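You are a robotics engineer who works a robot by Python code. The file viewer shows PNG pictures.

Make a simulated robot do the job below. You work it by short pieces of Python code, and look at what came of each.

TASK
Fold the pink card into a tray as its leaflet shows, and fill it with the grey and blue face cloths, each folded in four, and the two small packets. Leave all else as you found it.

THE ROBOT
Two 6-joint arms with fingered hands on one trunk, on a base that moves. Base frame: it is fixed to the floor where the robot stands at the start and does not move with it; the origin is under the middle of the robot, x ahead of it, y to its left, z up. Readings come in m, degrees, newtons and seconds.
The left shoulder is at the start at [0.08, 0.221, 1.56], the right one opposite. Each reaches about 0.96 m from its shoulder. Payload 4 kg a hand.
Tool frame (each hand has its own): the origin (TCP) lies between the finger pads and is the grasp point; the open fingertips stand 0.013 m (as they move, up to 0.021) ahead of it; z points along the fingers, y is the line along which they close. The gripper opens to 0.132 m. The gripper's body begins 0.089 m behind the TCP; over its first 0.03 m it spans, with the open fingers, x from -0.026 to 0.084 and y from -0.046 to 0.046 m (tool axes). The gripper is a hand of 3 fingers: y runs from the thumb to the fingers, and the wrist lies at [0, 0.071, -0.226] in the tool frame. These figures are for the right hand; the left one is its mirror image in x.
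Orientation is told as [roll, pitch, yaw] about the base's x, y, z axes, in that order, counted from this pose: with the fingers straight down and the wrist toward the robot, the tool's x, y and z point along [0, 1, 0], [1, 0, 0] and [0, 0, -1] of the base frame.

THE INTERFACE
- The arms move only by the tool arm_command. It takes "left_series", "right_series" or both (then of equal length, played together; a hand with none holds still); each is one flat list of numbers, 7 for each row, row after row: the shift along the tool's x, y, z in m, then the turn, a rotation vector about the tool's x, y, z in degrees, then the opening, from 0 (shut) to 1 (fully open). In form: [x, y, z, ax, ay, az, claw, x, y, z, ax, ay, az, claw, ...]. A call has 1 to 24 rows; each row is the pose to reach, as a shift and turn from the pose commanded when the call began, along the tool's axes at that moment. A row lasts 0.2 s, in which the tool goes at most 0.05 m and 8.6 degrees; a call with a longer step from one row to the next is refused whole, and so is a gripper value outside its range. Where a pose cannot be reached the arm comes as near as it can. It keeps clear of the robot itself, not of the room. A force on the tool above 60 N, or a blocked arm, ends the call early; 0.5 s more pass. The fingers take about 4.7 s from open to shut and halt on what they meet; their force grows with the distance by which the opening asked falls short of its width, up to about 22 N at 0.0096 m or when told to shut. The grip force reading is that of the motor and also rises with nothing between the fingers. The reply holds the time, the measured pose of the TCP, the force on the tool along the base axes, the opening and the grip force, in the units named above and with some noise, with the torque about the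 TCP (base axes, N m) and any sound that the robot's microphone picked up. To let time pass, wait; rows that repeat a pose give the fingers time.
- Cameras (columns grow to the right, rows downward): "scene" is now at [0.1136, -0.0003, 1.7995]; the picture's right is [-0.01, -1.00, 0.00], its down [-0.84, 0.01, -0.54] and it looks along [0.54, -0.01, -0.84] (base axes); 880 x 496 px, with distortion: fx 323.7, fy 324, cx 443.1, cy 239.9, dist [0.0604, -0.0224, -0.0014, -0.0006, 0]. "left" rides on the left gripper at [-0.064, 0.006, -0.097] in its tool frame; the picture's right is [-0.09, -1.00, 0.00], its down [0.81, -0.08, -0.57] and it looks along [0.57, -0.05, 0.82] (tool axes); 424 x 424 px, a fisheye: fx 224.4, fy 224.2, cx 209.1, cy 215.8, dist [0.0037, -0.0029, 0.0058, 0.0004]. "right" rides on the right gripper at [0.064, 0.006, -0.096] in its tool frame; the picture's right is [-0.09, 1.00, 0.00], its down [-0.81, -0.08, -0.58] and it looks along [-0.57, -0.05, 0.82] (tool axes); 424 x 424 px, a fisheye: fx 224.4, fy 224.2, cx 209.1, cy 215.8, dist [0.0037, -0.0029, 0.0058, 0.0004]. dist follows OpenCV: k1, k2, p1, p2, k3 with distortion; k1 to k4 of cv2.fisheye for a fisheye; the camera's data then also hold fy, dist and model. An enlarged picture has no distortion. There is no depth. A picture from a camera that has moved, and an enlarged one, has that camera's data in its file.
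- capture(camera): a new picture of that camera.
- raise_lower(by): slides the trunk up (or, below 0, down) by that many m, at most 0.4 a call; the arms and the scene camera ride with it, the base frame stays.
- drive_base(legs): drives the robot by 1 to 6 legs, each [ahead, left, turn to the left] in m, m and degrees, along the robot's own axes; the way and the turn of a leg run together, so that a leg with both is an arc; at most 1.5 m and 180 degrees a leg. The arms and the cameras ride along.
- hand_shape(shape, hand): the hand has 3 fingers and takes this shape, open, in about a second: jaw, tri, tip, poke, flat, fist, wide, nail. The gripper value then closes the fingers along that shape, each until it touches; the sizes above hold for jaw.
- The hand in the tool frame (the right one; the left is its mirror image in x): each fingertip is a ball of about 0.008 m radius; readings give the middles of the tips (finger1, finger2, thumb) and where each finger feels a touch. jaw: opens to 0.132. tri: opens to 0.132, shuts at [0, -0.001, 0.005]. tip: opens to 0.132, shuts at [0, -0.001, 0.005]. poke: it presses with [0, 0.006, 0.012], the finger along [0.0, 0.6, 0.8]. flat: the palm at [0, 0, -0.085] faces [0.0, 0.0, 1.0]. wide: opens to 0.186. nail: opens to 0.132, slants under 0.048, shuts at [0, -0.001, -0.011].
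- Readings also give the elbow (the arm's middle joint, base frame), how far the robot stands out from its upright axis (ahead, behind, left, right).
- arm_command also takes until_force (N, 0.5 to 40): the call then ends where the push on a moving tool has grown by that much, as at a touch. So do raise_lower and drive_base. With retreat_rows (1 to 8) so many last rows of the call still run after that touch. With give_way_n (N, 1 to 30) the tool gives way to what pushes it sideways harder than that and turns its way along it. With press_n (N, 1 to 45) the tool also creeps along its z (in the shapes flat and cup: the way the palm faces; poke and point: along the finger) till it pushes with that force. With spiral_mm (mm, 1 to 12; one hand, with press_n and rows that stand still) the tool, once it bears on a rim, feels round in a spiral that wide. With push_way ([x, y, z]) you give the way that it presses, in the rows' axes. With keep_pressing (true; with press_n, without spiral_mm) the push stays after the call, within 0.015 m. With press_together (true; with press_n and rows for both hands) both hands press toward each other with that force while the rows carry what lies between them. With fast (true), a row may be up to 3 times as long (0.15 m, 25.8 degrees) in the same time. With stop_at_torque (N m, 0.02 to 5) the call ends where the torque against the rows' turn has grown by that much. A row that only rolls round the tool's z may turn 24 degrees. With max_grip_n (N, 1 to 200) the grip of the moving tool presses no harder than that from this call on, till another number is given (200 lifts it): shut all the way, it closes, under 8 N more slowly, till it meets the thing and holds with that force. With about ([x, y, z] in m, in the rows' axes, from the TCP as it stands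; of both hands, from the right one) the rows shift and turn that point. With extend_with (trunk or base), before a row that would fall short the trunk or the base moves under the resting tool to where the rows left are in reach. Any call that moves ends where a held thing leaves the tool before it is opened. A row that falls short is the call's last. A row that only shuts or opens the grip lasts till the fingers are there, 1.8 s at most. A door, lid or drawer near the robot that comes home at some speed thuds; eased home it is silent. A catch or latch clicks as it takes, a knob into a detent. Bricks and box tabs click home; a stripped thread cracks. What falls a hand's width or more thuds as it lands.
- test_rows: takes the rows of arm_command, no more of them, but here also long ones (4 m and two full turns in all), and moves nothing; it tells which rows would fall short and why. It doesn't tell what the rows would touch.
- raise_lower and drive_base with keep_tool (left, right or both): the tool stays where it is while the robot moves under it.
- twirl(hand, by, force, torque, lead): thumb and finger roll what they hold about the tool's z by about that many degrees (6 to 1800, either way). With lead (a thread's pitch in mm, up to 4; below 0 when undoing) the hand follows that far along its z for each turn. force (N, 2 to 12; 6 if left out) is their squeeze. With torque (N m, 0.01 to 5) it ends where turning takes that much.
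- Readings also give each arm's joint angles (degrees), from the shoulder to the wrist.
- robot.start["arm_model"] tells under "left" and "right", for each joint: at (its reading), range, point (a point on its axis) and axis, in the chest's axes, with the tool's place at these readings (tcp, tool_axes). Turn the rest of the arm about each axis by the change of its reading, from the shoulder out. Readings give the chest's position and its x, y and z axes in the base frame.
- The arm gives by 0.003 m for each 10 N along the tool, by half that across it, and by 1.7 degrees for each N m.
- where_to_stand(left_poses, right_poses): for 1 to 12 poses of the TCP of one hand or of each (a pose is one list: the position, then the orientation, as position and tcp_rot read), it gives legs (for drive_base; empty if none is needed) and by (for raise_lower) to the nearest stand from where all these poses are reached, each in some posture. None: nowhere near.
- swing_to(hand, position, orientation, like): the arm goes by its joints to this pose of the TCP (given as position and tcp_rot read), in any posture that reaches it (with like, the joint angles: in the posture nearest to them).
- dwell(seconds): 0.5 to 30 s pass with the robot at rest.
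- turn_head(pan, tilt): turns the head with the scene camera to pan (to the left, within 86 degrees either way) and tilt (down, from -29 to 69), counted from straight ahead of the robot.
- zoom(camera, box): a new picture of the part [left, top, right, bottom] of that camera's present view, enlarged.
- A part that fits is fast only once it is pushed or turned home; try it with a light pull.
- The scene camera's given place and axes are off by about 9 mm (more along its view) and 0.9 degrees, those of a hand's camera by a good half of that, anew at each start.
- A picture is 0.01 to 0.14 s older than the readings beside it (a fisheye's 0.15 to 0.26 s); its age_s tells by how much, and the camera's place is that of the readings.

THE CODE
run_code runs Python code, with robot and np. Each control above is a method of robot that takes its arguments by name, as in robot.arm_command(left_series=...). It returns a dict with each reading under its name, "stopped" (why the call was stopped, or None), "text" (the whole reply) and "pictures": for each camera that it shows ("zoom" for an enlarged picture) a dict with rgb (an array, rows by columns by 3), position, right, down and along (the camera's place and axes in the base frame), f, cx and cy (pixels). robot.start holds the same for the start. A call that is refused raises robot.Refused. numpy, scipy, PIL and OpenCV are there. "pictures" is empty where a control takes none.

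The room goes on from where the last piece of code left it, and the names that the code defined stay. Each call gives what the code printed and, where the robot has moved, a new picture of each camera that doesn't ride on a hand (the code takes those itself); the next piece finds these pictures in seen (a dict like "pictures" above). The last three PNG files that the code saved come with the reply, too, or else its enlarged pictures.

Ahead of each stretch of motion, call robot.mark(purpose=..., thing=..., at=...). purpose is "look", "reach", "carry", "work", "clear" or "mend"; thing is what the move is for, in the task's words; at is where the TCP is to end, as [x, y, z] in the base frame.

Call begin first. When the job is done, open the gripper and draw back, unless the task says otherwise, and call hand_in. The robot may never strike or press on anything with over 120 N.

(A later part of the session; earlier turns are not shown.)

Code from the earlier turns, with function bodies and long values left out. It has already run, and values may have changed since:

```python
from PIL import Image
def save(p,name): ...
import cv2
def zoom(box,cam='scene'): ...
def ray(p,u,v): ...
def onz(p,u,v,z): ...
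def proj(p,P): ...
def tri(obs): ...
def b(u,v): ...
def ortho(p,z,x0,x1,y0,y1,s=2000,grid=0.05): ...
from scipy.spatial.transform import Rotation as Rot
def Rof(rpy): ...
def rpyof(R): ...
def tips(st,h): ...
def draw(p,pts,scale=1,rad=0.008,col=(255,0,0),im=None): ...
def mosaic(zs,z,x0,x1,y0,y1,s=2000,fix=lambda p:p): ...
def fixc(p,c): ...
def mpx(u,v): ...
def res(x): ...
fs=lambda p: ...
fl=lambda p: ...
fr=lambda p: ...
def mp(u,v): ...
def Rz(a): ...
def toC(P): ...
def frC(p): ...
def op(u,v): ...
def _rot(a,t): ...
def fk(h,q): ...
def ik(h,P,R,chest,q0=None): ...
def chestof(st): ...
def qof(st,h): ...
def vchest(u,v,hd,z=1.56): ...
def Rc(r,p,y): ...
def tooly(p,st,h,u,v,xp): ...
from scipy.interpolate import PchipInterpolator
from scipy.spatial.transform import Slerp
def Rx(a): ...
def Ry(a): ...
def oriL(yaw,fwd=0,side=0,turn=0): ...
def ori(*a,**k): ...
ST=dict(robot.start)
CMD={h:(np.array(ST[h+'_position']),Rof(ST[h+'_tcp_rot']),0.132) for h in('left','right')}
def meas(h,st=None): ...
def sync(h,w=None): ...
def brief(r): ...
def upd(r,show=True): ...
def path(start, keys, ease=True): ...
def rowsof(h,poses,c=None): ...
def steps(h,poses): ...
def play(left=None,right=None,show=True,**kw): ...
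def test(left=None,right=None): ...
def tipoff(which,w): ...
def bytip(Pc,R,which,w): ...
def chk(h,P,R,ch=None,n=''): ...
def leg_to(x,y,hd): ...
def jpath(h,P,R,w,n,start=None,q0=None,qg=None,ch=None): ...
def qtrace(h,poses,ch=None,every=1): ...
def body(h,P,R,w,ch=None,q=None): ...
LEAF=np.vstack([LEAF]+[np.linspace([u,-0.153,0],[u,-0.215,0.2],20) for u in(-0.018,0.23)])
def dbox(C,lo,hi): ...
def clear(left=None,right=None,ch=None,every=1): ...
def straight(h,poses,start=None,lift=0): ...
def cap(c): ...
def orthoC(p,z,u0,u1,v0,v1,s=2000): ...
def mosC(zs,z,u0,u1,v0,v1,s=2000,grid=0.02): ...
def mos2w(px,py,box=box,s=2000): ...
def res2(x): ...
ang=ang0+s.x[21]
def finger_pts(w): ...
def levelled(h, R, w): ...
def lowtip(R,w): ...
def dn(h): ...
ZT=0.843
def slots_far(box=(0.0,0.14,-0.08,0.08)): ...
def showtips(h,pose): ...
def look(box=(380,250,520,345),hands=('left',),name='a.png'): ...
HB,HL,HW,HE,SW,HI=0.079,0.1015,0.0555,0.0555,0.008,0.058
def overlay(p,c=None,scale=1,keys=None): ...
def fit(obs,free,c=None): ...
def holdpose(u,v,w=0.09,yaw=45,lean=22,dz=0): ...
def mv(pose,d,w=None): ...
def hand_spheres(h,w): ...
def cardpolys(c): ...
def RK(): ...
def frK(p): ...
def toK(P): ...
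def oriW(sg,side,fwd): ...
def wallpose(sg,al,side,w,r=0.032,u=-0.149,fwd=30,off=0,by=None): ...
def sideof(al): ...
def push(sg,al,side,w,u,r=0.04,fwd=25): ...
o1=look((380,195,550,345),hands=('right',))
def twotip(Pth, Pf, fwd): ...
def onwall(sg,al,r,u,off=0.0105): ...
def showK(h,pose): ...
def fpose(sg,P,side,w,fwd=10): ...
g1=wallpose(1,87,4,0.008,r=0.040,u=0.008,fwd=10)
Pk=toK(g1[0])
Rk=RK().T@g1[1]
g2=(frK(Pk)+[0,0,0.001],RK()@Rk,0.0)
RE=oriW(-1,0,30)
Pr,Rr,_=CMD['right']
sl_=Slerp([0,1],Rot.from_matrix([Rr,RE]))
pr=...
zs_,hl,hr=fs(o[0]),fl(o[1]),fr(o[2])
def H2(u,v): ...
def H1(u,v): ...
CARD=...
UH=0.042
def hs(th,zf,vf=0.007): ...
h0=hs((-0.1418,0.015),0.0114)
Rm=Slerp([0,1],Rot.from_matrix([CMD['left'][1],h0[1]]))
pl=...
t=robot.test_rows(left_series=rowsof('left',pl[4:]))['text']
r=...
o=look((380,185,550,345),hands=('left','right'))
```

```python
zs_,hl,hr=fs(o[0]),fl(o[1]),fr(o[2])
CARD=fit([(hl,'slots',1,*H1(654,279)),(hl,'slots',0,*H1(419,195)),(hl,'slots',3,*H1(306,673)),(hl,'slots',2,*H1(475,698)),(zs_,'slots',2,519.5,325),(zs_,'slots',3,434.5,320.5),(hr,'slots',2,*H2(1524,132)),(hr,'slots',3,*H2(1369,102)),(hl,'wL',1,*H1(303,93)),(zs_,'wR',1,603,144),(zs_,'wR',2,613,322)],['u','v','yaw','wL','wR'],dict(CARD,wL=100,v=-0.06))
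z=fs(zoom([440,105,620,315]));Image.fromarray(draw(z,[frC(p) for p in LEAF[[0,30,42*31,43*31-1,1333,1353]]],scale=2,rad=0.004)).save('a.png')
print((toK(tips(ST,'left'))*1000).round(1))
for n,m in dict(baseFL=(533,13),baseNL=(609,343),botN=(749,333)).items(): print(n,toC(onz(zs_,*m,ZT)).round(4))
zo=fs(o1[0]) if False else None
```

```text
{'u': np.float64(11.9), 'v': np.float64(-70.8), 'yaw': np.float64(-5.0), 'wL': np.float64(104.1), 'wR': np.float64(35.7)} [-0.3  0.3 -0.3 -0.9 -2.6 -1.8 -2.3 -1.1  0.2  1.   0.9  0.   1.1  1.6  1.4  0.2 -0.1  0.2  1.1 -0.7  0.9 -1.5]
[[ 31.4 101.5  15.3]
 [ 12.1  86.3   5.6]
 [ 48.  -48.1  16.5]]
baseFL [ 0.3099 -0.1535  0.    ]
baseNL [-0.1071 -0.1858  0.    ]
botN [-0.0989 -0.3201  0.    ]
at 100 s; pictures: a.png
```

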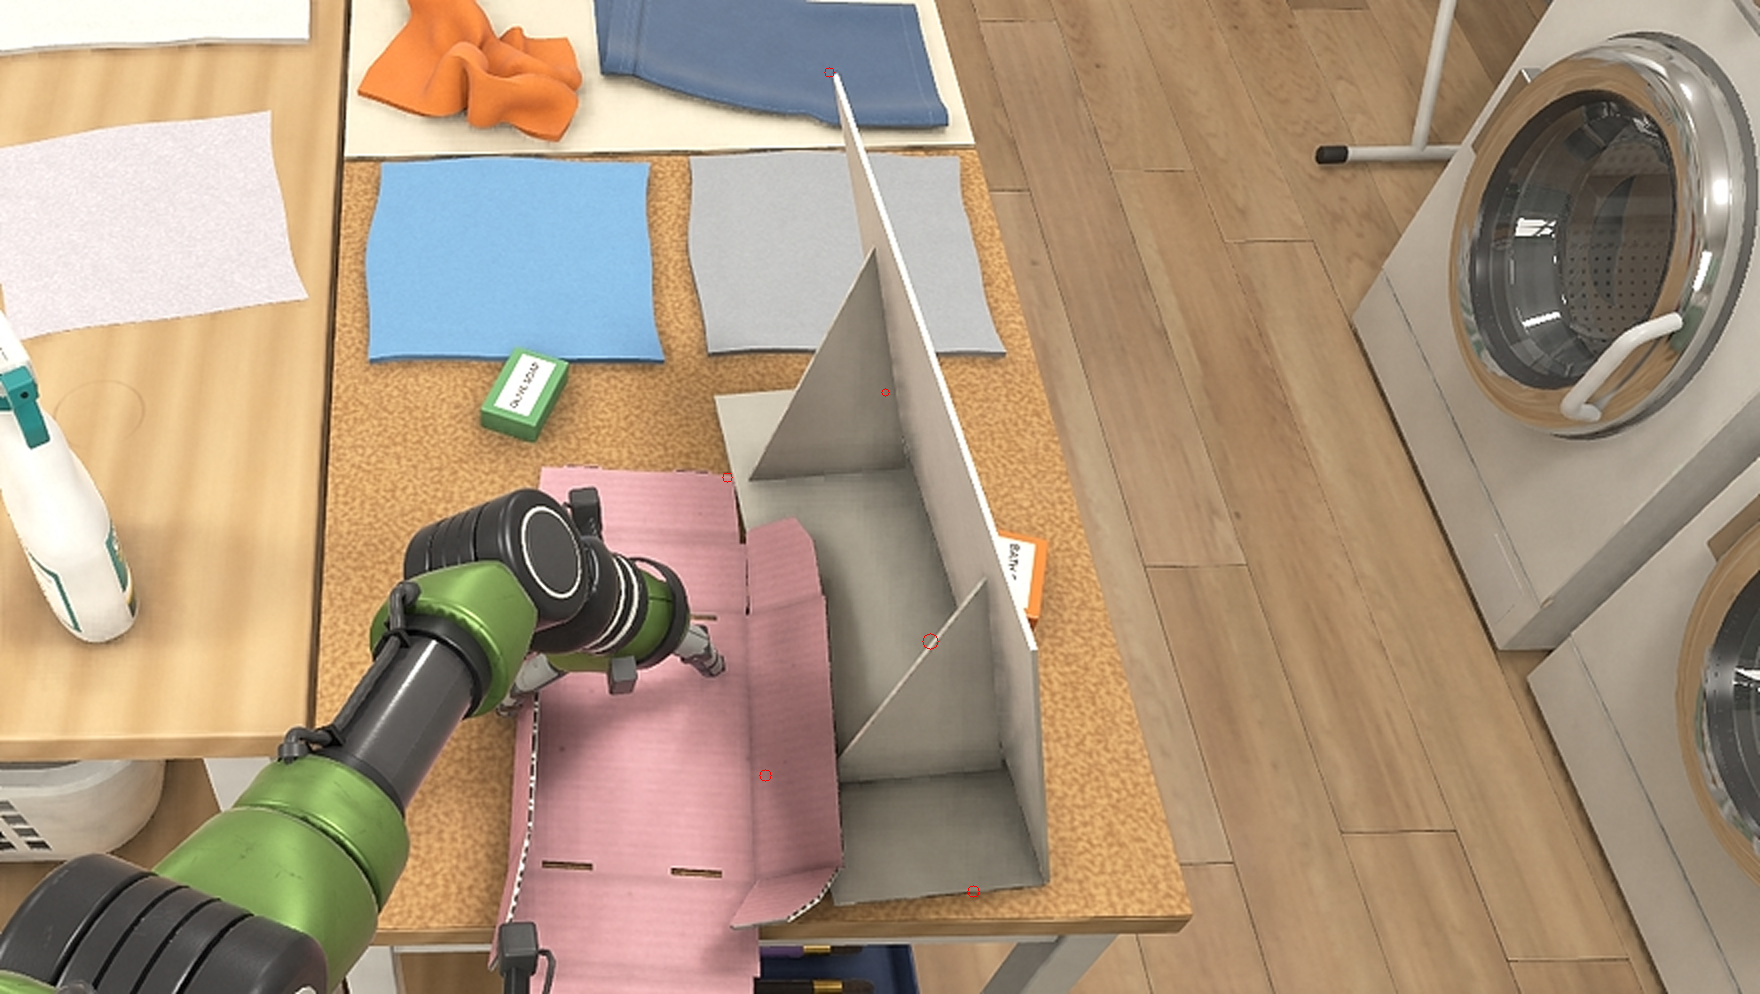

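```python
LEAF0=LEAF.copy()
def move_leaf(bn,bf):
    a0=np.array([-0.102,-0.273,0]);b0=np.array([0.311,-0.282,0]);a=np.r_[bn,0];b_=np.r_[bf,0]
    th=np.degrees(np.arctan2(*(b_-a)[[1,0]])-np.arctan2(*(b0-a0)[[1,0]]));return (LEAF0-a0)@Rz(th).T+a
LEAF=move_leaf([-0.099,-0.320],[0.318,-0.289])
HW=0.058
def cardpts(c,keys):
    P=cardpolys(c);out=[]
    for k in keys:
        p=P[k];cen=p.mean(0)
        for a,b_ in zip(p,np.roll(p,-1,0)):
            e=np.linspace(a,b_,max(2,int(np.linalg.norm(a-b_)/0.004)))
            for t in np.linspace(0,0.9,6): out.append(e+(cen-e)*t)
    return np.vstack(out)
from scipy.spatial import cKDTree
def tipnails(w):
    y=w/2+0.008;a=np.radians(np.interp(w,[0,0.04,0.07,0.09,0.132],[-5,10,24,36,52]))
    return np.array([[x+dx,s_*(y+0.0095*np.sin(a)),0.0045+0.0095*np.cos(a),0.002] for x,s_ in((.012,1),(-.012,1),(0,-1)) for dx in(-.004,.004)])
def cardclear(h,poses,keys=('wL','wR','eNL','eNR','eFL','eFR'),c=None):
    T_=cKDTree(cardpts(c or CARD,keys));out=[]
    for P,R,w in poses:
        S=np.vstack([hand_spheres(h,w),tipnails(w)]);out.append(int(round(((T_.query(P+S[:,:3]@R.T)[0]-S[:,3]).min()-0.0015)*1000)))
    print(h,'card clearance',out);return out
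CARD['wL']=88
g1=wallpose(1,89,4,0.008,r=0.040,u=0.012,fwd=12)
sync('left',0.132)
Rm=Slerp([0,1],Rot.from_matrix([CMD['left'][1],g1[1]]))
pl=path(CMD['left'],[(frK([0.028,0.040,0.034]),Rm(0.3).as_matrix(),0.118,3),(frK([0.013,0.076,0.043]),Rm(0.9).as_matrix(),0.035,15),(*g1,5)])
cardclear('left',pl);clear(pl,None,every=6)
for p in pl[::3]: showK('left',p)
robot.mark(purpose='mend',thing='pink card',at=[float(x) for x in g1[0]])
r=play(pl+[(g1[0],g1[1],0.0)],max_grip_n=10)
print(r['left_fingertips'])
o=look((380,185,550,345),hands=('left','right'))
```

```text
left card clearance [-9, -2, 3, 7, 10, 12, 14, 17, 18, 17, 17, 17, 16, 16, 15, 14, 12, 11, 9, 8, 6, 4, 2]
i | L leaf table spray ikerr q5 | R leaf table spray ikerr q5 | hands
[[  0 104   7 183   0 -48 225 100 328   0 -47  67]
 [  6 131  23 152   0 -57 225 100 328   0 -47  81]
 [ 12 152  27 132   0 -62 225 100 328   0 -47  91]
 [ 18 167  29 118   0 -66 225 100 328   0 -47  98]
 [ 22 172  30 113   0 -67 225 100 328   0 -47 100]]
[array([ 46., -43.,  20.]), array([ 9., 99., 12.]), array([ 32., 103.,  18.])] 0.1293
[array([ 36., -23.,  33.]), array([  9., 105.,  25.]), array([ 32., 108.,  31.])] 0.1142
[array([30., -5., 37.]), array([  7., 107.,  28.]), array([ 30., 109.,  34.])] 0.0969
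[array([24., 12., 39.]), array([  5., 107.,  31.]), array([ 29., 109.,  36.])] 0.0796
[array([20., 28., 40.]), array([  4., 106.,  32.]), array([ 27., 107.,  38.])] 0.0623
[array([16., 42., 41.]), array([  3., 103.,  34.]), array([ 26., 104.,  39.])] 0.0451
[array([14., 54., 41.]), array([ 1., 99., 34.]), array([25., 99., 39.])] 0.028
[array([12., 65., 40.]), array([ 0., 93., 35.]), array([24., 94., 40.])] 0.0111
t=106.1 stopped=None
 left C[28.5  9.8 36.3] w=0.0000 F[-0.1  0.1  0.1] g=10.1 q=[-15.  26.  54.  47. -67.  81.]
 right C[-222.3   23.1   65.7] w=0.1118 F[ 0.3 -0.3  0.6] g=0.1 q=[-37. -21. 110.  27. -47. 101.]
  | left_touch: [[-0.0118, 0.0033, 0.0053], [0.0105, 0.0014, 0.0055], [0.0001, -0.0005, 0.004]]
  | left joints allow a turn about the tool's z of: [60.0, -70.0]
[[-0.0123, 0.0092, 0.0049], [0.0117, 0.009, 0.0046], [-0.0004, -0.0073, 0.0033]]
at 106 s; pictures: scene, a.png, h.png
```

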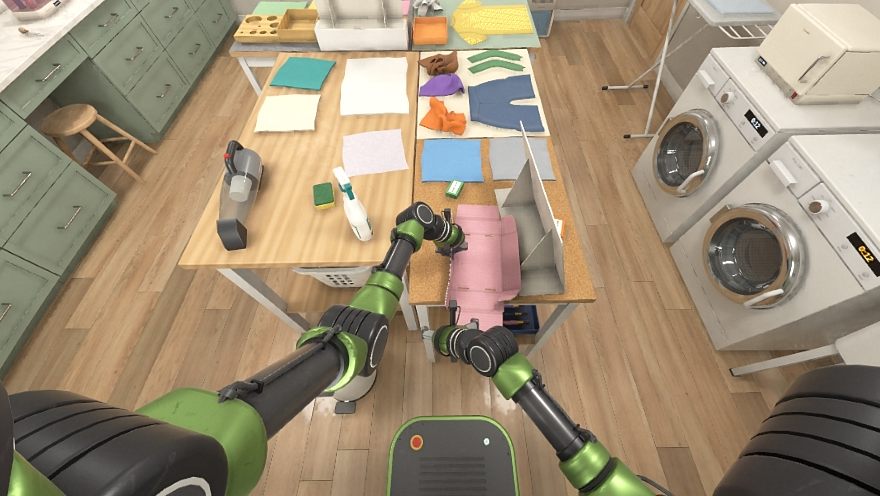

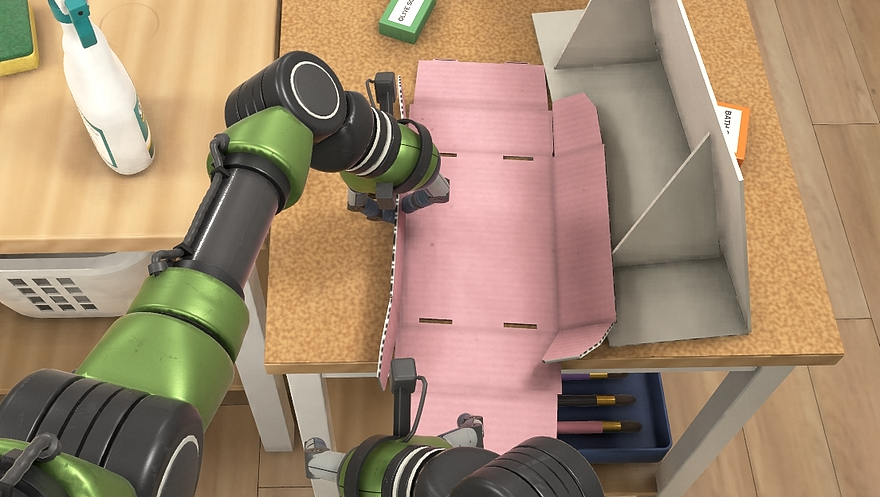

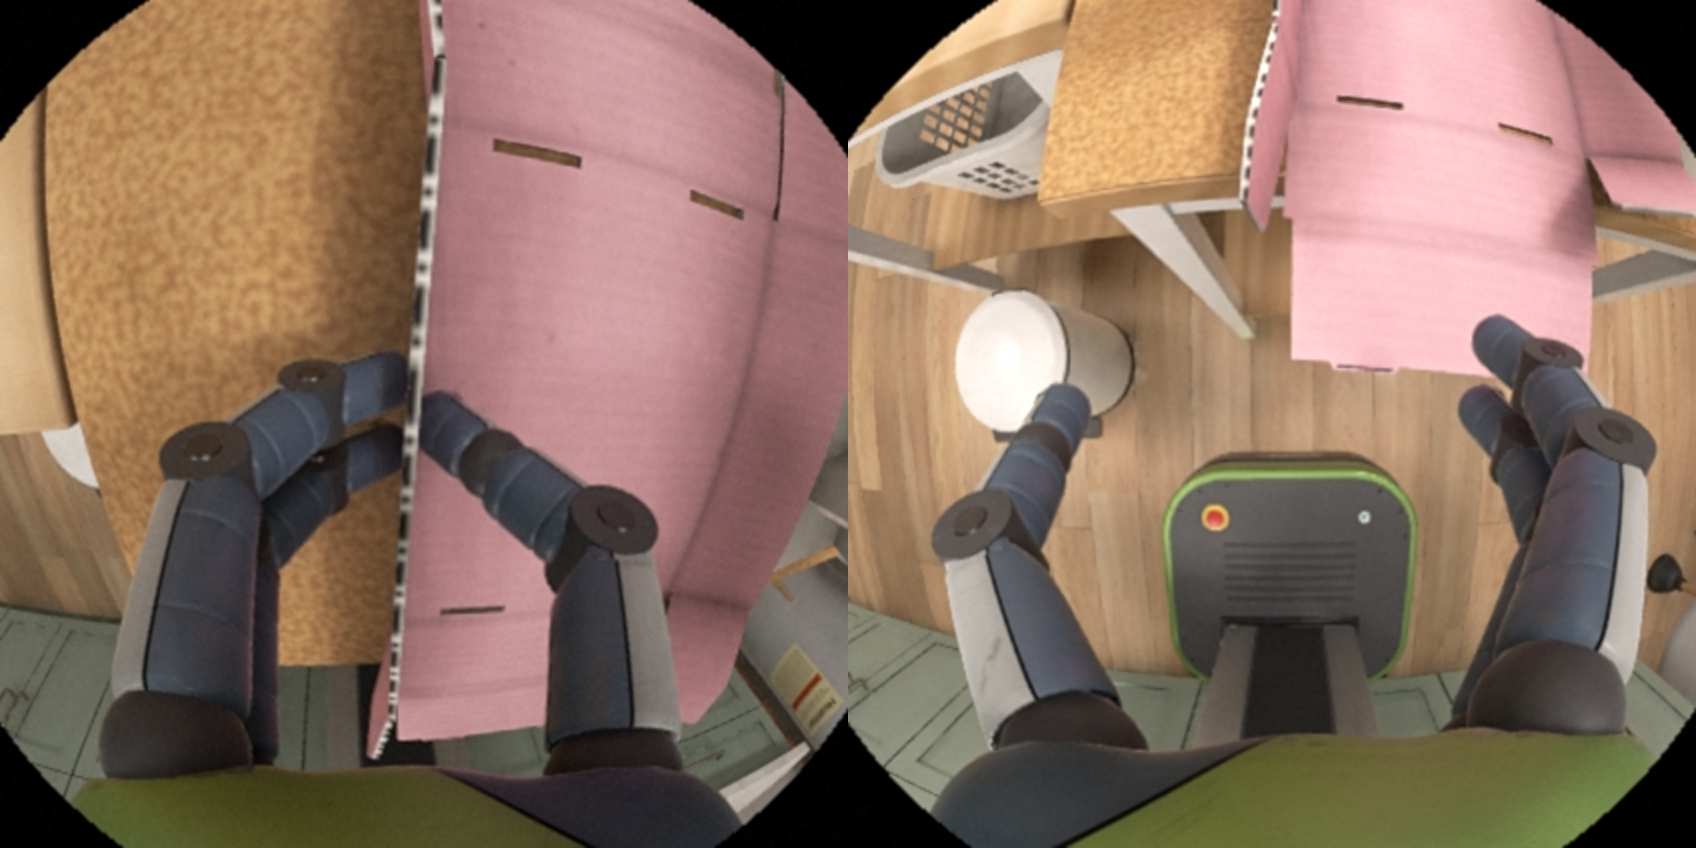

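```python
Pk=toK(g1[0]);Rk=RK().T@g1[1]
CARD.update(u=-0.008,v=0.022,yaw=2.0)
g2=(frK(Pk),RK()@Rk,0.0)
cardclear('right',[CMD['right']])
robot.mark(purpose='mend',thing='pink card',at=[float(x) for x in g2[0]])
r=play(path(CMD['left'],[(*g2,9)]))
h0=hs((-0.1418,0.015),0.0114)
Rm=Slerp([0,1],Rot.from_matrix([CMD['left'][1],h0[1]]))
pl=path(CMD['left'],[(*mv(CMD['left'],[0,0.001,0.0],0.022),4),(*mv(CMD['left'],[0.002,0.001,0.058],0.044),4),(frK([0.022,0.03,0.102]),Rm(0.4).as_matrix(),0.072,5),(frK([0.034,-0.04,0.095]),Rm(0.8).as_matrix(),0.105,6),(*mv(h0,[0,0.002,0.045],0.132),5)])
cardclear('left',pl);clear(pl,None,every=6)
robot.mark(purpose='reach',thing='pink card, right long wall',at=[float(x) for x in h0[0]])
r=play(pl,max_grip_n=200)
o=look((380,185,550,345),hands=('left','right'))
```

```text
right card clearance [37]
t=108.3 stopped=None
 left C[ -1.2 103.6  35. ] w=0.0000 F[ 0.4 -1.7  1.8] g=9.8 q=[ -6.  16.  70.  46. -72.  84.]
 right C[-222.5   23.3   65.7] w=0.1118 F[ 0.3 -0.4  0.7] g=0.0 q=[-37. -21. 110.  27. -47. 101.]
  | left_touch: [[-0.0123, 0.0035, 0.0039], [0.0109, 0.0028, 0.0047], [0.0002, -0.0009, 0.0055]]
  | left joints allow a turn about the tool's z of: [280.0, -70.0]
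left card clearance [0, 3, 5, 8, 11, 14, 24, 35, 35, 32, 26, 22, 22, 25, 30, 38, 45, 51, 50, 44, 37, 30, 23, 19]
i | L leaf table spray ikerr q5 | R leaf table spray ikerr q5 | hands
[[  0 257  30  77   0 -72 225 100 328   0 -47 128]
 [  6 268  74  79   0 -78 225 100 328   0 -47 138]
 [ 12 215  87 111   0 -74 225 100 328   0 -47 122]
 [ 18 138  80 163   0 -66 225 100 328   0 -47  93]
 [ 23 104  48 180   0 -58 225 100 328   0 -47  77]]
t=115.5 stopped=None
 left C[ 33.7 -39.1  58. ] w=0.1310 F[ 0.1 -0.6  0.6] g=0.1 q=[-22.  26.  58.  40. -58.  95.]
 right C[-222.3   22.9   65.6] w=0.1118 F[ 0.6 -0.5  0.7] g=0.1 q=[-37. -21. 110.  27. -47. 101.]
  | left joints allow a turn about the tool's z of: [70.0, -50.0]
at 115 s; pictures: scene, a.png, h.png
```

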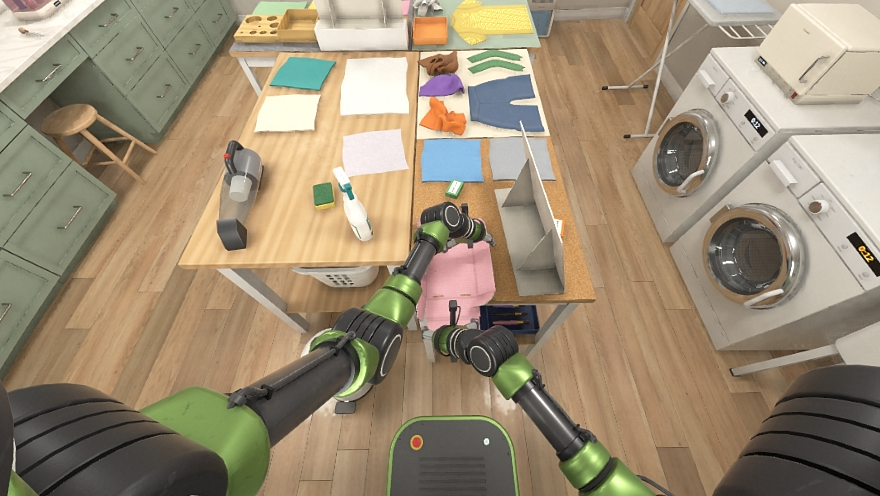

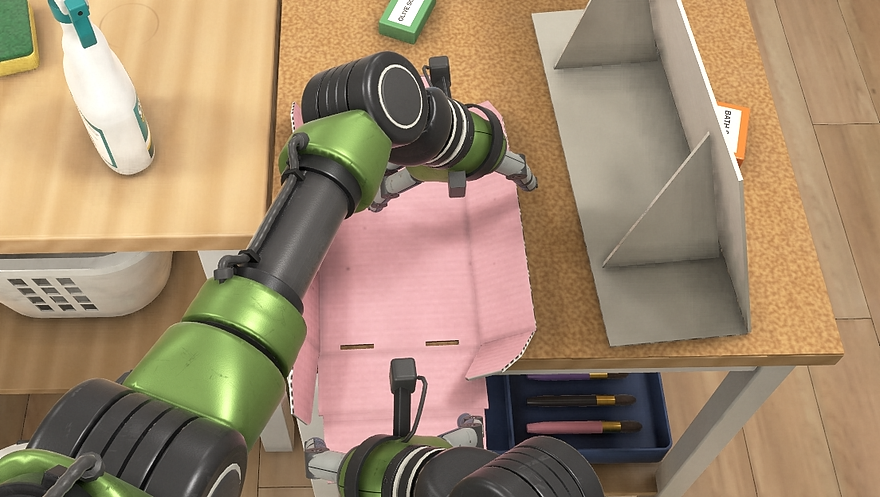

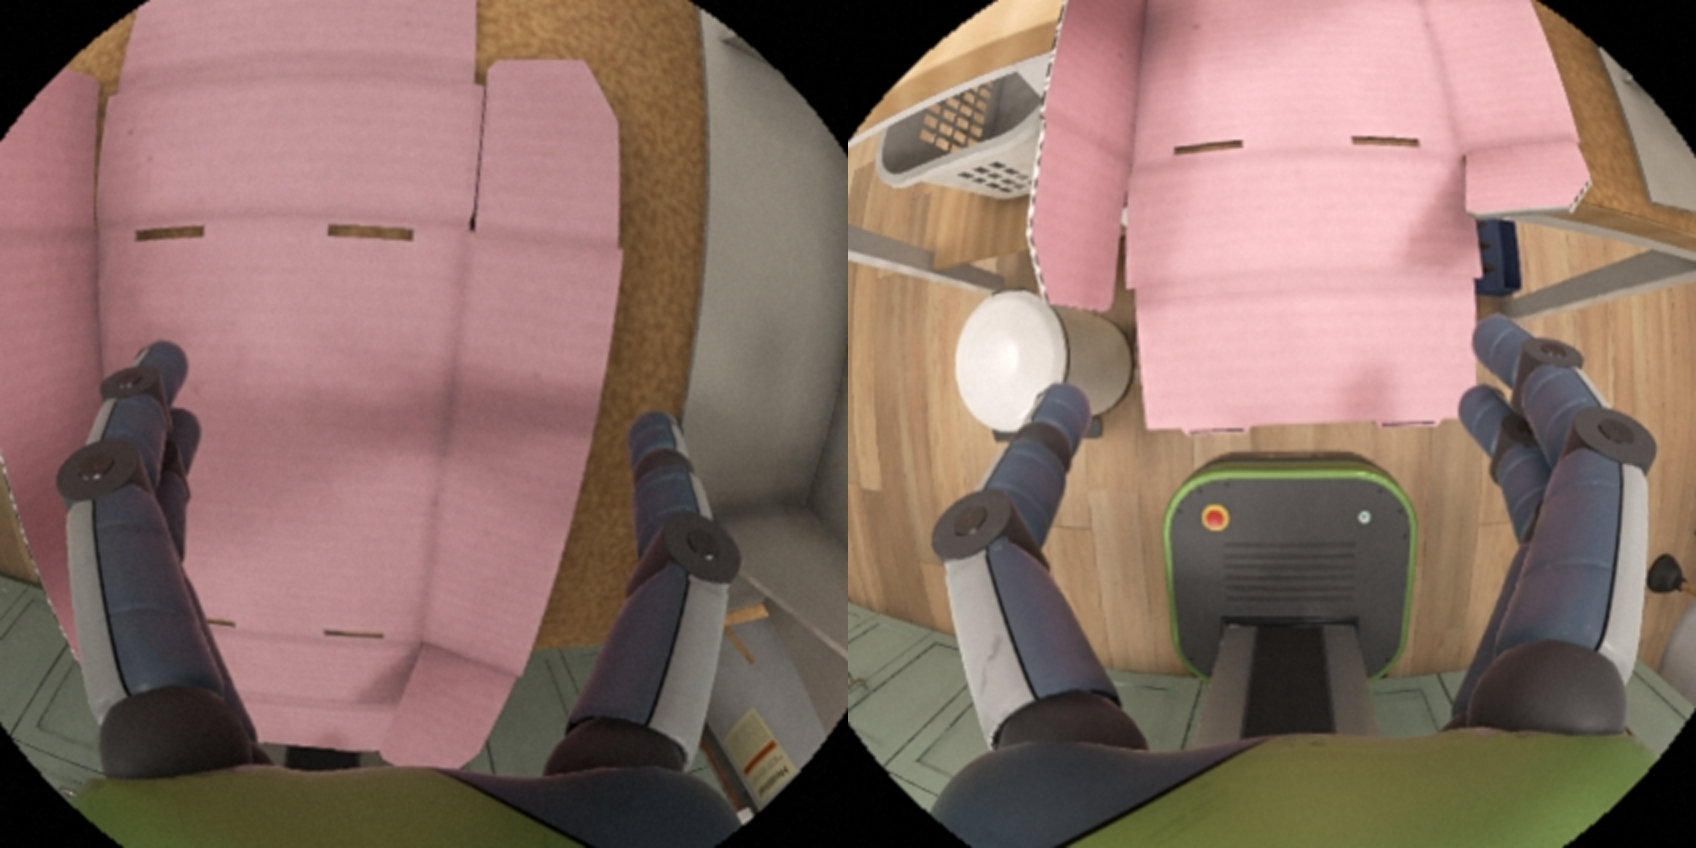

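```python
zs_,hl,hr=fs(o[0]),fl(o[1]),fr(o[2])
CARD=fit([(hl,'slots',1,*H1(370,233)),(hl,'slots',0,*H1(170,233)),(hl,'slots',2,*H1(354,634)),(zs_,'slots',2,442,343),(zs_,'slots',3,357,347),(hr,'slots',2,*H2(1385,142)),(hr,'slots',3,*H2(1208,147)),(hr,'eNL',3,*H2(1050,303)),(hr,'eNL',4,*H2(1103,310)),(hr,'wL',2,*H2(1046,118)),(zs_,'eNL',3,294,416),(hl,'wR',1,*H1(622,249)),(hl,'wR',2,*H1(523,677)),(zs_,'wR',2,536,326),(hr,'eNR',3,*H2(1572,208)),(hr,'eNR',4,*H2(1478,213)),(zs_,'eNR',4,470,378)],['u','v','yaw','wL','wR','eNR','eNL'],dict(CARD,wL=75))
Image.fromarray(np.hstack([overlay(zs_)[:,200:700],cv2.resize(overlay(hl,scale=2),(497,497)),cv2.resize(overlay(hr,scale=2),(497,497))])).save('a.png')
for obs in([(hl,*H1(523,677)),(zs_,536,326),(hr,*H2(1578,141))],[(hr,*H2(1050,303)),(zs_,294,416)],[(hr,*H2(1572,208)),(zs_,510,360)]):
    X,e=tri(obs);print((toK(X)*1000).round(1),np.round(e,4))
```

```text
{'u': np.float64(-9.2), 'v': np.float64(16.6), 'yaw': np.float64(2.1), 'wL': np.float64(73.7), 'wR': np.float64(32.8), 'eNR': np.float64(44.3), 'eNL': np.float64(-7.5)} [-1.3 -0.9 -0.6 -0.2 -1.  -2.   0.3  0.6  0.3  0.8  1.5  0.1  1.4  0.9  0.7  0.  -0.2  0.7 -1.1 -1.5 -0.4 -1.4  0.1 -0.3 -0.1 -0.9  2.   2.2 -1.9 -0.9  0.7  0.5 -0.9  1. ]
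[ -99.5 -126.1   31.4] [0.0019 0.0019 0.0027]
[-172.4   98.4   35.1] [0.0008 0.0008]
[-142.4  -95.1   52. ] [0.0042 0.0042]
at 115 s; pictures: a.png
```

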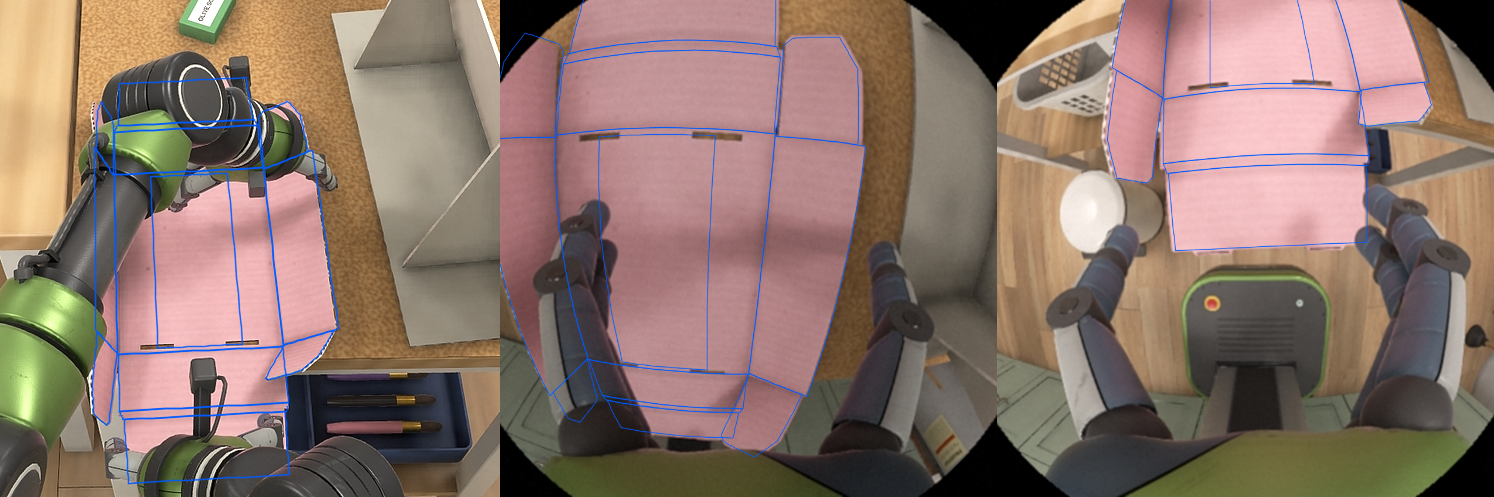

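```python
h0=hs((-0.1430,0.017),0.0114,vf=0.006)
pl=path(CMD['left'],[(*mv(h0,[0,0,0.025],0.132),2),(*mv(h0,[0,0,0.002],0.132),3)])
cardclear('left',pl)
r=play(pl)
r=play(left=[CMD['left']]*3,press_n=14,push_way=dn('left'),keep_pressing=True)
print((toK(tips(ST,'left'))*1000).round(1))
# thumb follows the wall's top edge
als=np.array([33,37,43,49,55,61,66,71,76,80,84,87])
offv=np.interp(als,[33,37,60,87],[0.0135,0.0115,0.0105,0.0095]);offz=np.interp(als,[33,87],[0.014,0.014])
hk=[hs((-0.079-0.058*np.cos(np.radians(a))-ov_,0.058*np.sin(np.radians(a))-oz),np.interp(a,[33,87],[0.0114,0.0125]),vf=0.006) for a,ov_,oz in zip(als,offv,offz)]
for p in hk: showK('left',p)
CMD['left']=h0
robot.mark(purpose='work',thing='pink card, right long wall',at=[float(x) for x in hk[-1][0]])
r=play(hk+[hk[-1]]*2,press_n=14,push_way=dn('left'),keep_pressing=True)
print((toK(tips(ST,'left'))*1000).round(1))
o=look((380,185,550,345),hands=('left','right'))
```

```text
left card clearance [14, 8, 4, 1, -1]
t=117.0 stopped=None
 left C[ 33.1 -49.5  18.2] w=0.1310 F[-1.2 -1.7  5.6] g=0.0 q=[-23.  29.  46.  44. -50.  88.]
 right C[-222.7   22.6   65.7] w=0.1118 F[ 0.3 -0.   0.6] g=0.2 q=[-37. -21. 110.  27. -47. 101.]
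  | left_touch: [-, [0.0163, 0.081, 0.012], -]
  | left joints allow a turn about the tool's z of: [40.0, -40.0]
t=118.3 stopped=None
 left C[ 33.6 -50.2  16.4] w=0.1308 F[-1.6 -1.8 12.3] g=0.1 q=[-23.  30.  44.  43. -50.  89.]
 right C[-222.8   22.6   65.7] w=0.1118 F[ 0.5 -0.2  0.4] g=0.1 q=[-37. -21. 110.  27. -47. 101.]
  | left_mean force: [-1.47, -1.9, 10.47]
  | left_still pressing with: 14
  | left_touch: [-, [0.016, 0.082, 0.0097], -]
  | right_mean force: [0.37, -0.16, 0.59]
  | left joints allow a turn about the tool's z of: [30.0, -40.0]
[[  53.3    5.7   12.6]
 [  29.2    7.7    6.6]
 [  40.7 -143.4   15.8]]
[array([  42., -141.,   18.]), array([31.,  6.,  8.]), array([54.,  6., 14.])] 0.1303
[array([  42., -137.,   21.]), array([31.,  6.,  8.]), array([54.,  6., 14.])] 0.1261
[array([  42., -133.,   26.]), array([31.,  6.,  8.]), array([54.,  6., 14.])] 0.1224
[array([  42., -128.,   30.]), array([31.,  6.,  8.]), array([54.,  6., 14.])] 0.1182
[array([  42., -123.,   34.]), array([31.,  5.,  8.]), array([54.,  6., 14.])] 0.1138
[array([  42., -117.,   37.]), array([31.,  5.,  8.]), array([54.,  7., 15.])] 0.109
[array([  42., -113.,   39.]), array([31.,  5.,  9.]), array([54.,  7., 15.])] 0.1049
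[array([  42., -108.,   41.]), array([31.,  5.,  9.]), array([54.,  7., 15.])] 0.1005
[array([  42., -103.,   43.]), array([31.,  5.,  9.]), array([54.,  7., 15.])] 0.096
[array([ 42., -99.,  44.]), array([31.,  5.,  9.]), array([54.,  7., 15.])] 0.0923
[array([ 42., -95.,  44.]), array([31.,  5.,  9.]), array([54.,  7., 15.])] 0.0884
[array([ 42., -91.,  44.]), array([31.,  5.,  9.]), array([54.,  7., 15.])] 0.0855
t=121.7 stopped=None
 left C[ 33.8 -25.2  30.6] w=0.0830 F[-1.7 -8.2 17.3] g=0.1 q=[-15.  25.  49.  64. -57.  74.]
 right C[-223.2   22.2   66. ] w=0.1118 F[ 0.5 -0.3  0.8] g=0.1 q=[-37. -21. 110.  27. -47. 101.]
  | left_mean force: [-1.77, -6.09, 14.12]
  | left_still pressing with: 14
  | left_touch: [-, [0.0159, 0.045, 0.0137], [-0.0001, -0.0481, -0.01]]
  | right_mean force: [0.44, -0.35, 0.85]
  | left joints allow a turn about the tool's z of: [70.0, -50.0]
[[ 54.7   4.7  12.8]
 [ 31.3  -4.9   9.8]
 [ 42.5 -96.1  44.2]]
at 122 s; pictures: scene, a.png, h.png
```

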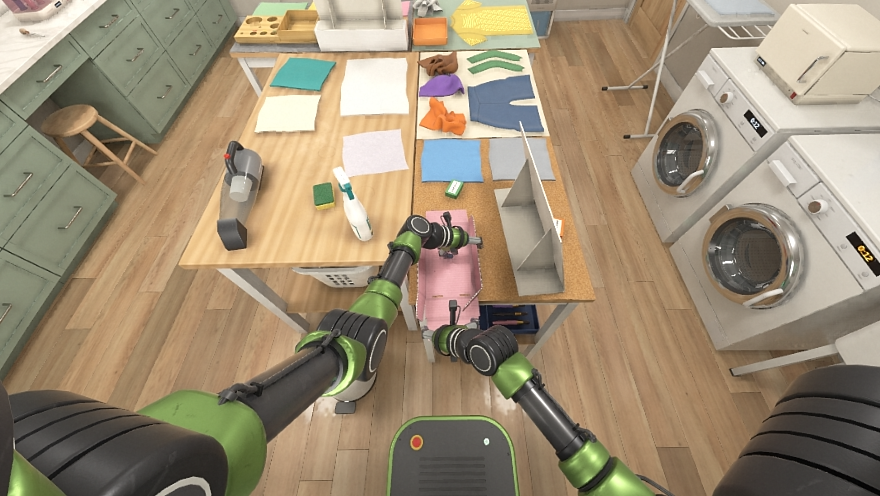

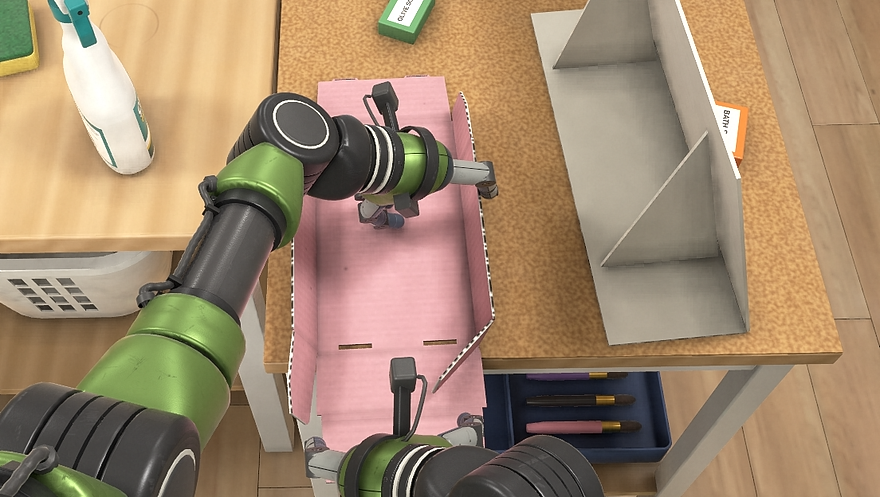

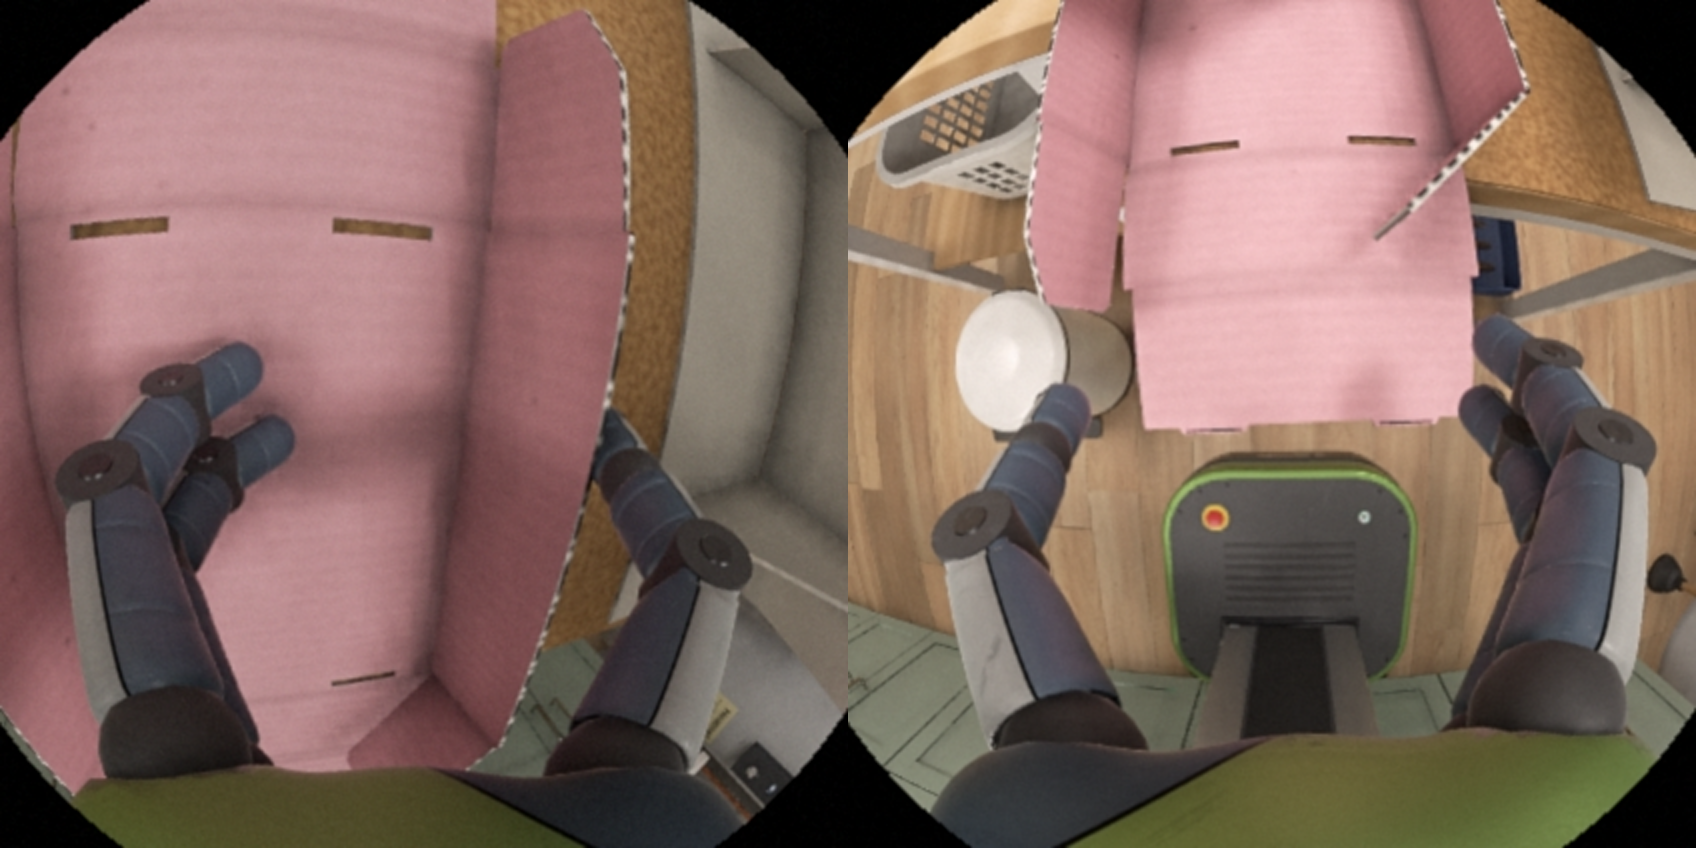

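```python
zs_,hl,hr=fs(o[0]),fl(o[1]),fr(o[2])
CARD=fit([(hl,'slots',1,*H1(382,229)),(hl,'slots',0,*H1(119,229)),(hl,'slots',2,*H1(363,679)),(zs_,'slots',2,440,342),(zs_,'slots',3,355,346.5),(hr,'slots',2,*H2(1381,141)),(hr,'slots',3,*H2(1205,148)),(hr,'eNL',3,*H2(1047,304)),(hr,'eNL',4,*H2(1101,311)),(hr,'wL',2,*H2(1043,120)),(zs_,'eNL',3,293,416),(hl,'wR',1,*H1(629,233)),(hr,'wR',2,*H2(1525,89)),(zs_,'wR',2,491,318),(hr,'eNR',3,*H2(1408,211)),(hr,'eNR',4,*H2(1375,238)),(zs_,'eNR',4,434,392)],['u','v','yaw','wL','wR','eNR','eNL'],dict(CARD,wR=80))
Image.fromarray(np.hstack([overlay(zs_)[:,200:700],cv2.resize(overlay(hl,scale=2),(497,497)),cv2.resize(overlay(hr,scale=2),(497,497))])).save('a.png')
sync('left',0.0855)
def earpt(sg,e,x=0.046,y=0.030,off=0.0105,c=None):
    c=c or CARD;a=np.radians(c['wL' if sg>0 else 'wR']);e=np.radians(e)
    d=np.array([0,sg*np.cos(a),np.sin(a)]);nr=np.array([0,-sg*np.sin(a),np.cos(a)]);U=np.array([1.,0,0])
    t=-U*np.cos(e)+nr*np.sin(e);m=-U*np.sin(e)-nr*np.cos(e)
    return np.array([-0.1,sg*HB,0])+t*x+d*y+m*off
for e in(-8,0,20,44,60,90,120,150): print(e,(earpt(1,e)*1000).round(),(earpt(-1,e)*1000).round())
showK('right',CMD['right'])
```

```text
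{'u': np.float64(-9.9), 'v': np.float64(17.6), 'yaw': np.float64(2.0), 'wL': np.float64(73.4), 'wR': np.float64(83.7), 'eNR': np.float64(45.2), 'eNL': np.float64(-6.9)} [-1.  -0.4 -0.5 -1.1 -2.3 -1.7  0.3  1.4  0.4  1.   1.7  0.7  1.3  0.7  1.1 -0.4 -0.1  0.3 -1.3 -1.7 -0.8 -1.9 -1.6 -0.2  1.2  0.   1.6  0.4 -1.5 -0.   1.   0.4 -0.8  1.1]
-8 [-144.  104.   24.] [-144.  -99.   28.]
0 [-146.   98.   26.] [-146.  -93.   29.]
20 [-147.   82.   30.] [-147.  -76.   30.]
44 [-140.   64.   36.] [-140.  -58.   33.]
60 [-132.   54.   39.] [-132.  -48.   34.]
90 [-110.   43.   42.] [-110.  -37.   35.]
120 [-86.  44.  42.] [-86. -37.  35.]
150 [-65.  57.  38.] [-65. -50.  33.]
[array([-211.,   77.,   62.]), array([-196.,  -50.,   67.]), array([-217.,  -50.,   55.])] 0.11
at 122 s; pictures: a.png
```

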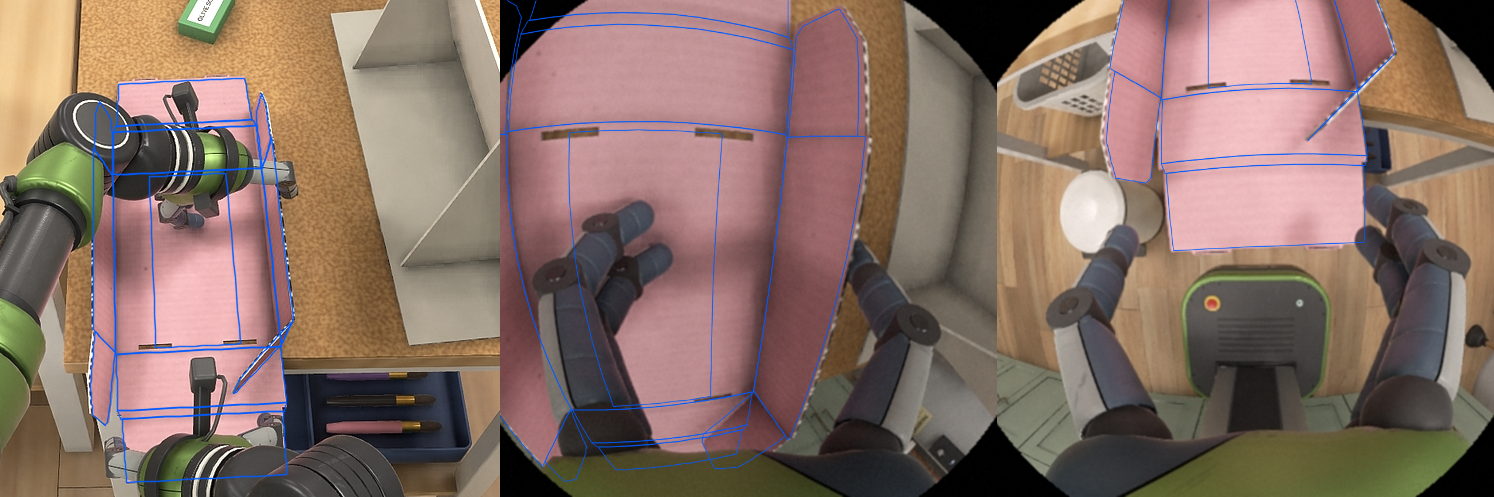

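```python
def ears_pose(th,ff,fwd=44):
    th=np.array(th)/1000;ff=np.array(ff)/1000;mid=ff.copy()
    for _ in range(4):
        p=twotip(th,mid,fwd);x=RK().T@p[1][:,0];x=x if x[0]>0 else -x;mid=ff-0.012*x
    return p
def dense(keys,f,start_key,dl=9.0,dw=0.0048,da=6):
    # resample a list of key vectors so that rows are even
    K=np.array([start_key]+list(keys),float);t=np.arange(len(K));tt=np.linspace(0,len(K)-1,20*len(K));Kd=PchipInterpolator(t,K)(tt)
    Ps=[f(k) for k in Kd]
    cost=np.r_[0,np.cumsum([max(np.linalg.norm(a[0]-b_[0])*1000/dl,abs(a[2]-b_[2])/dw,np.degrees(Rot.from_matrix(a[1].T@b_[1]).magnitude())/da) for a,b_ in zip(Ps,Ps[1:])])]
    n=int(np.ceil(cost[-1]));return [f(np.array([np.interp(c,cost,Kd[:,i]) for i in range(K.shape[1])])) for c in np.linspace(0,cost[-1],n+1)[1:]]
fe=lambda k:ears_pose(k[:3],k[3:])
k0=[-150,117,33,-173,-28,39]
KE=[[-147,98,31,-170,-42,39],[-147,82,31,-164,-53,39],[-140,64,34,-148,-58,39],[-132,54,36,-133,-49,39],[-110,43,38,-110,-37,39]]
KE2=[[-86,44,38,-86,-37,39],[-74,50,37,-74,-43,38],[-63,58,36,-63,-51,38]]
p0=fe(np.array(k0))
pa=path(CMD['right'],[(*mv(p0,[-0.035,0.002,0.018],0.13),5),(*p0,4)])
pb=dense(KE,fe,k0);CMD_save=CMD['right'];pc=dense(KE2,fe,KE[-1],dl=6)
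cardclear('right',pa);print(len(pb),len(pc))
for p in pa[::2]+pb[::2]+pc[::2]+pc[-1:]: showK('right',p)
clear(None,pa[-1:]+pb[::4]+pc[::3]+pc[-1:])
for e,p in((90,pb[-1]),(150,pc[-1])): cardclear('right',[p],c=dict(CARD,eNL=e,eNR=e))
test(None,pa+pb+pc)
```

```text
right card clearance [36, 32, 28, 24, 20, 17, 13, 9, 6]
16 11
[array([-210.,   85.,   61.]), array([-199.,  -44.,   66.]), array([-219.,  -44.,   54.])] 0.1124
[array([-201.,  109.,   56.]), array([-206.,  -29.,   63.]), array([-224.,  -27.,   48.])] 0.1213
[array([-185.,  121.,   51.]), array([-207.,  -25.,   56.]), array([-224.,  -21.,   40.])] 0.13
[array([-169.,  121.,   42.]), array([-191.,  -24.,   47.]), array([-208.,  -20.,   31.])] 0.1297
[array([-150.,  117.,   33.]), array([-173.,  -28.,   39.]), array([-189.,  -24.,   22.])] 0.1294
[array([-148.,  107.,   32.]), array([-171.,  -35.,   39.]), array([-188.,  -31.,   22.])] 0.1272
[array([-147.,   88.,   31.]), array([-166.,  -50.,   39.]), array([-183.,  -46.,   22.])] 0.1217
[array([-145.,   73.,   32.]), array([-157.,  -56.,   39.]), array([-174.,  -53.,   22.])] 0.1127
[array([-140.,   63.,   35.]), array([-146.,  -58.,   39.]), array([-163.,  -55.,   22.])] 0.1035
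[array([-136.,   58.,   36.]), array([-139.,  -54.,   39.]), array([-156.,  -51.,   22.])] 0.0943
[array([-132.,   54.,   36.]), array([-132.,  -49.,   39.]), array([-150.,  -46.,   22.])] 0.0851
[array([-125.,   49.,   37.]), array([-124.,  -44.,   39.]), array([-141.,  -42.,   22.])] 0.0759
[array([-116.,   45.,   38.]), array([-115.,  -39.,   39.]), array([-132.,  -36.,   22.])] 0.0667
[array([-105.,   43.,   38.]), array([-104.,  -37.,   39.]), array([-121.,  -34.,   22.])] 0.0621
[array([-94.,  43.,  38.]), array([-93., -37.,  39.]), array([-110.,  -34.,   22.])] 0.0625
[array([-83.,  45.,  38.]), array([-82., -38.,  38.]), array([-99., -34.,  22.])] 0.0647
[array([-76.,  49.,  37.]), array([-75., -42.,  38.]), array([-92., -39.,  21.])] 0.0736
[array([-69.,  54.,  37.]), array([-68., -47.,  38.]), array([-85., -44.,  21.])] 0.0825
[array([-63.,  58.,  36.]), array([-63., -51.,  38.]), array([-80., -49.,  21.])] 0.0914
[array([-63.,  58.,  36.]), array([-63., -51.,  38.]), array([-80., -49.,  21.])] 0.0914
i | L leaf table spray ikerr q5 | R leaf table spray ikerr q5 | hands
[[  0 132   2 115   0 -56 229  48 256   0 -24  77]
 [  1 132   2 115   0 -56 223  45 258   0 -25  81]
 [  2 132   2 115   0 -56 198  42 273   0 -22  96]
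 [  3 132   2 115   0 -56 189  38 275   0 -23  99]
 [  4 132   2 115   0 -56 189  30 271   0 -25  93]
 [  5 132   2 115   0 -56 186  19 260   0 -25  74]
 [  6 132   2 115   0 -56 180  17 248   0 -26  58]
 [  7 132   2 115   0 -56 171  16 236   0 -27  46]
 [  8 132   2 115   0 -56 162  16 224   0 -29  36]
 [  9 132   2 115   0 -56 159  16 221   0 -29  33]]
right card clearance [-2]
right card clearance [-3]
right [0.013 4.473]
every row is in reach
right fingertips at the last pose, as now bent (base frame): [[0.625, 0.36, 0.879], [0.61, 0.366, 0.862], [0.648, 0.486, 0.88]]
at 122 s; pictures: scene
```

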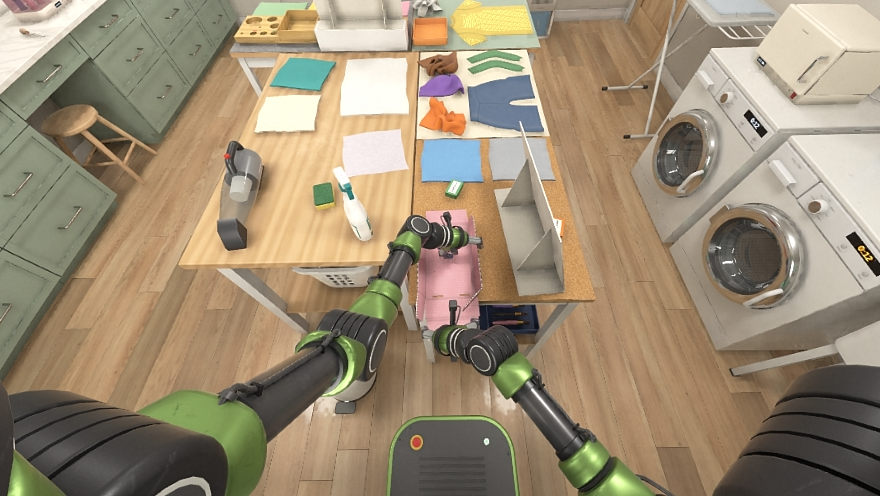

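```python
robot.mark(purpose='reach',thing='pink card, near ears',at=[float(x) for x in p0[0]])
r=play(right=pa)
robot.mark(purpose='work',thing='pink card, near ears',at=[float(x) for x in pc[-1][0]])
r=play(right=pb)
o=look((380,185,550,345),hands=('left','right'))
```

```text
t=124.3 stopped=None
 left C[ 34.8 -21.5  32.9] w=0.0845 F[ 1.6 -1.  16.7] g=6.2 q=[-15.  25.  51.  63. -57.  75.]
 right C[-182.1   57.5   36.2] w=0.1305 F[0.7 0.4 1.3] g=0.0 q=[-51. -14.  94. -21. -25. 149.]
  | left_still pressing with: 14
  | left_touch: [-, [0.0158, 0.0557, 0.0133], [0.0, -0.0463, -0.005]]
  | right joints allow a turn about the tool's z of: [0.0, -110.0]
t=128.2 stopped=None
 left C[ 34.7 -19.3  31.9] w=0.0830 F[ 1.6  0.2 14.3] g=0.3 q=[-14.  24.  51.  63. -57.  75.]
 right C[-128.7   17.3   37.7] w=0.0505 F[-0.5 -0.6  1.2] g=8.7 q=[-32. -14.  94.  37. -25.  85.]
  | left_still pressing with: 14
  | left_touch: [-, [0.0166, 0.0532, 0.0131], [0.0, -0.0459, -0.0079]]
  | right_touch: [[0.0161, 0.0328, 0.0141], -, [0.0051, -0.0333, 0.0129]]
  | right joints allow a turn about the tool's z of: [20.0, -320.0]
at 128 s; pictures: scene, a.png, h.png
```

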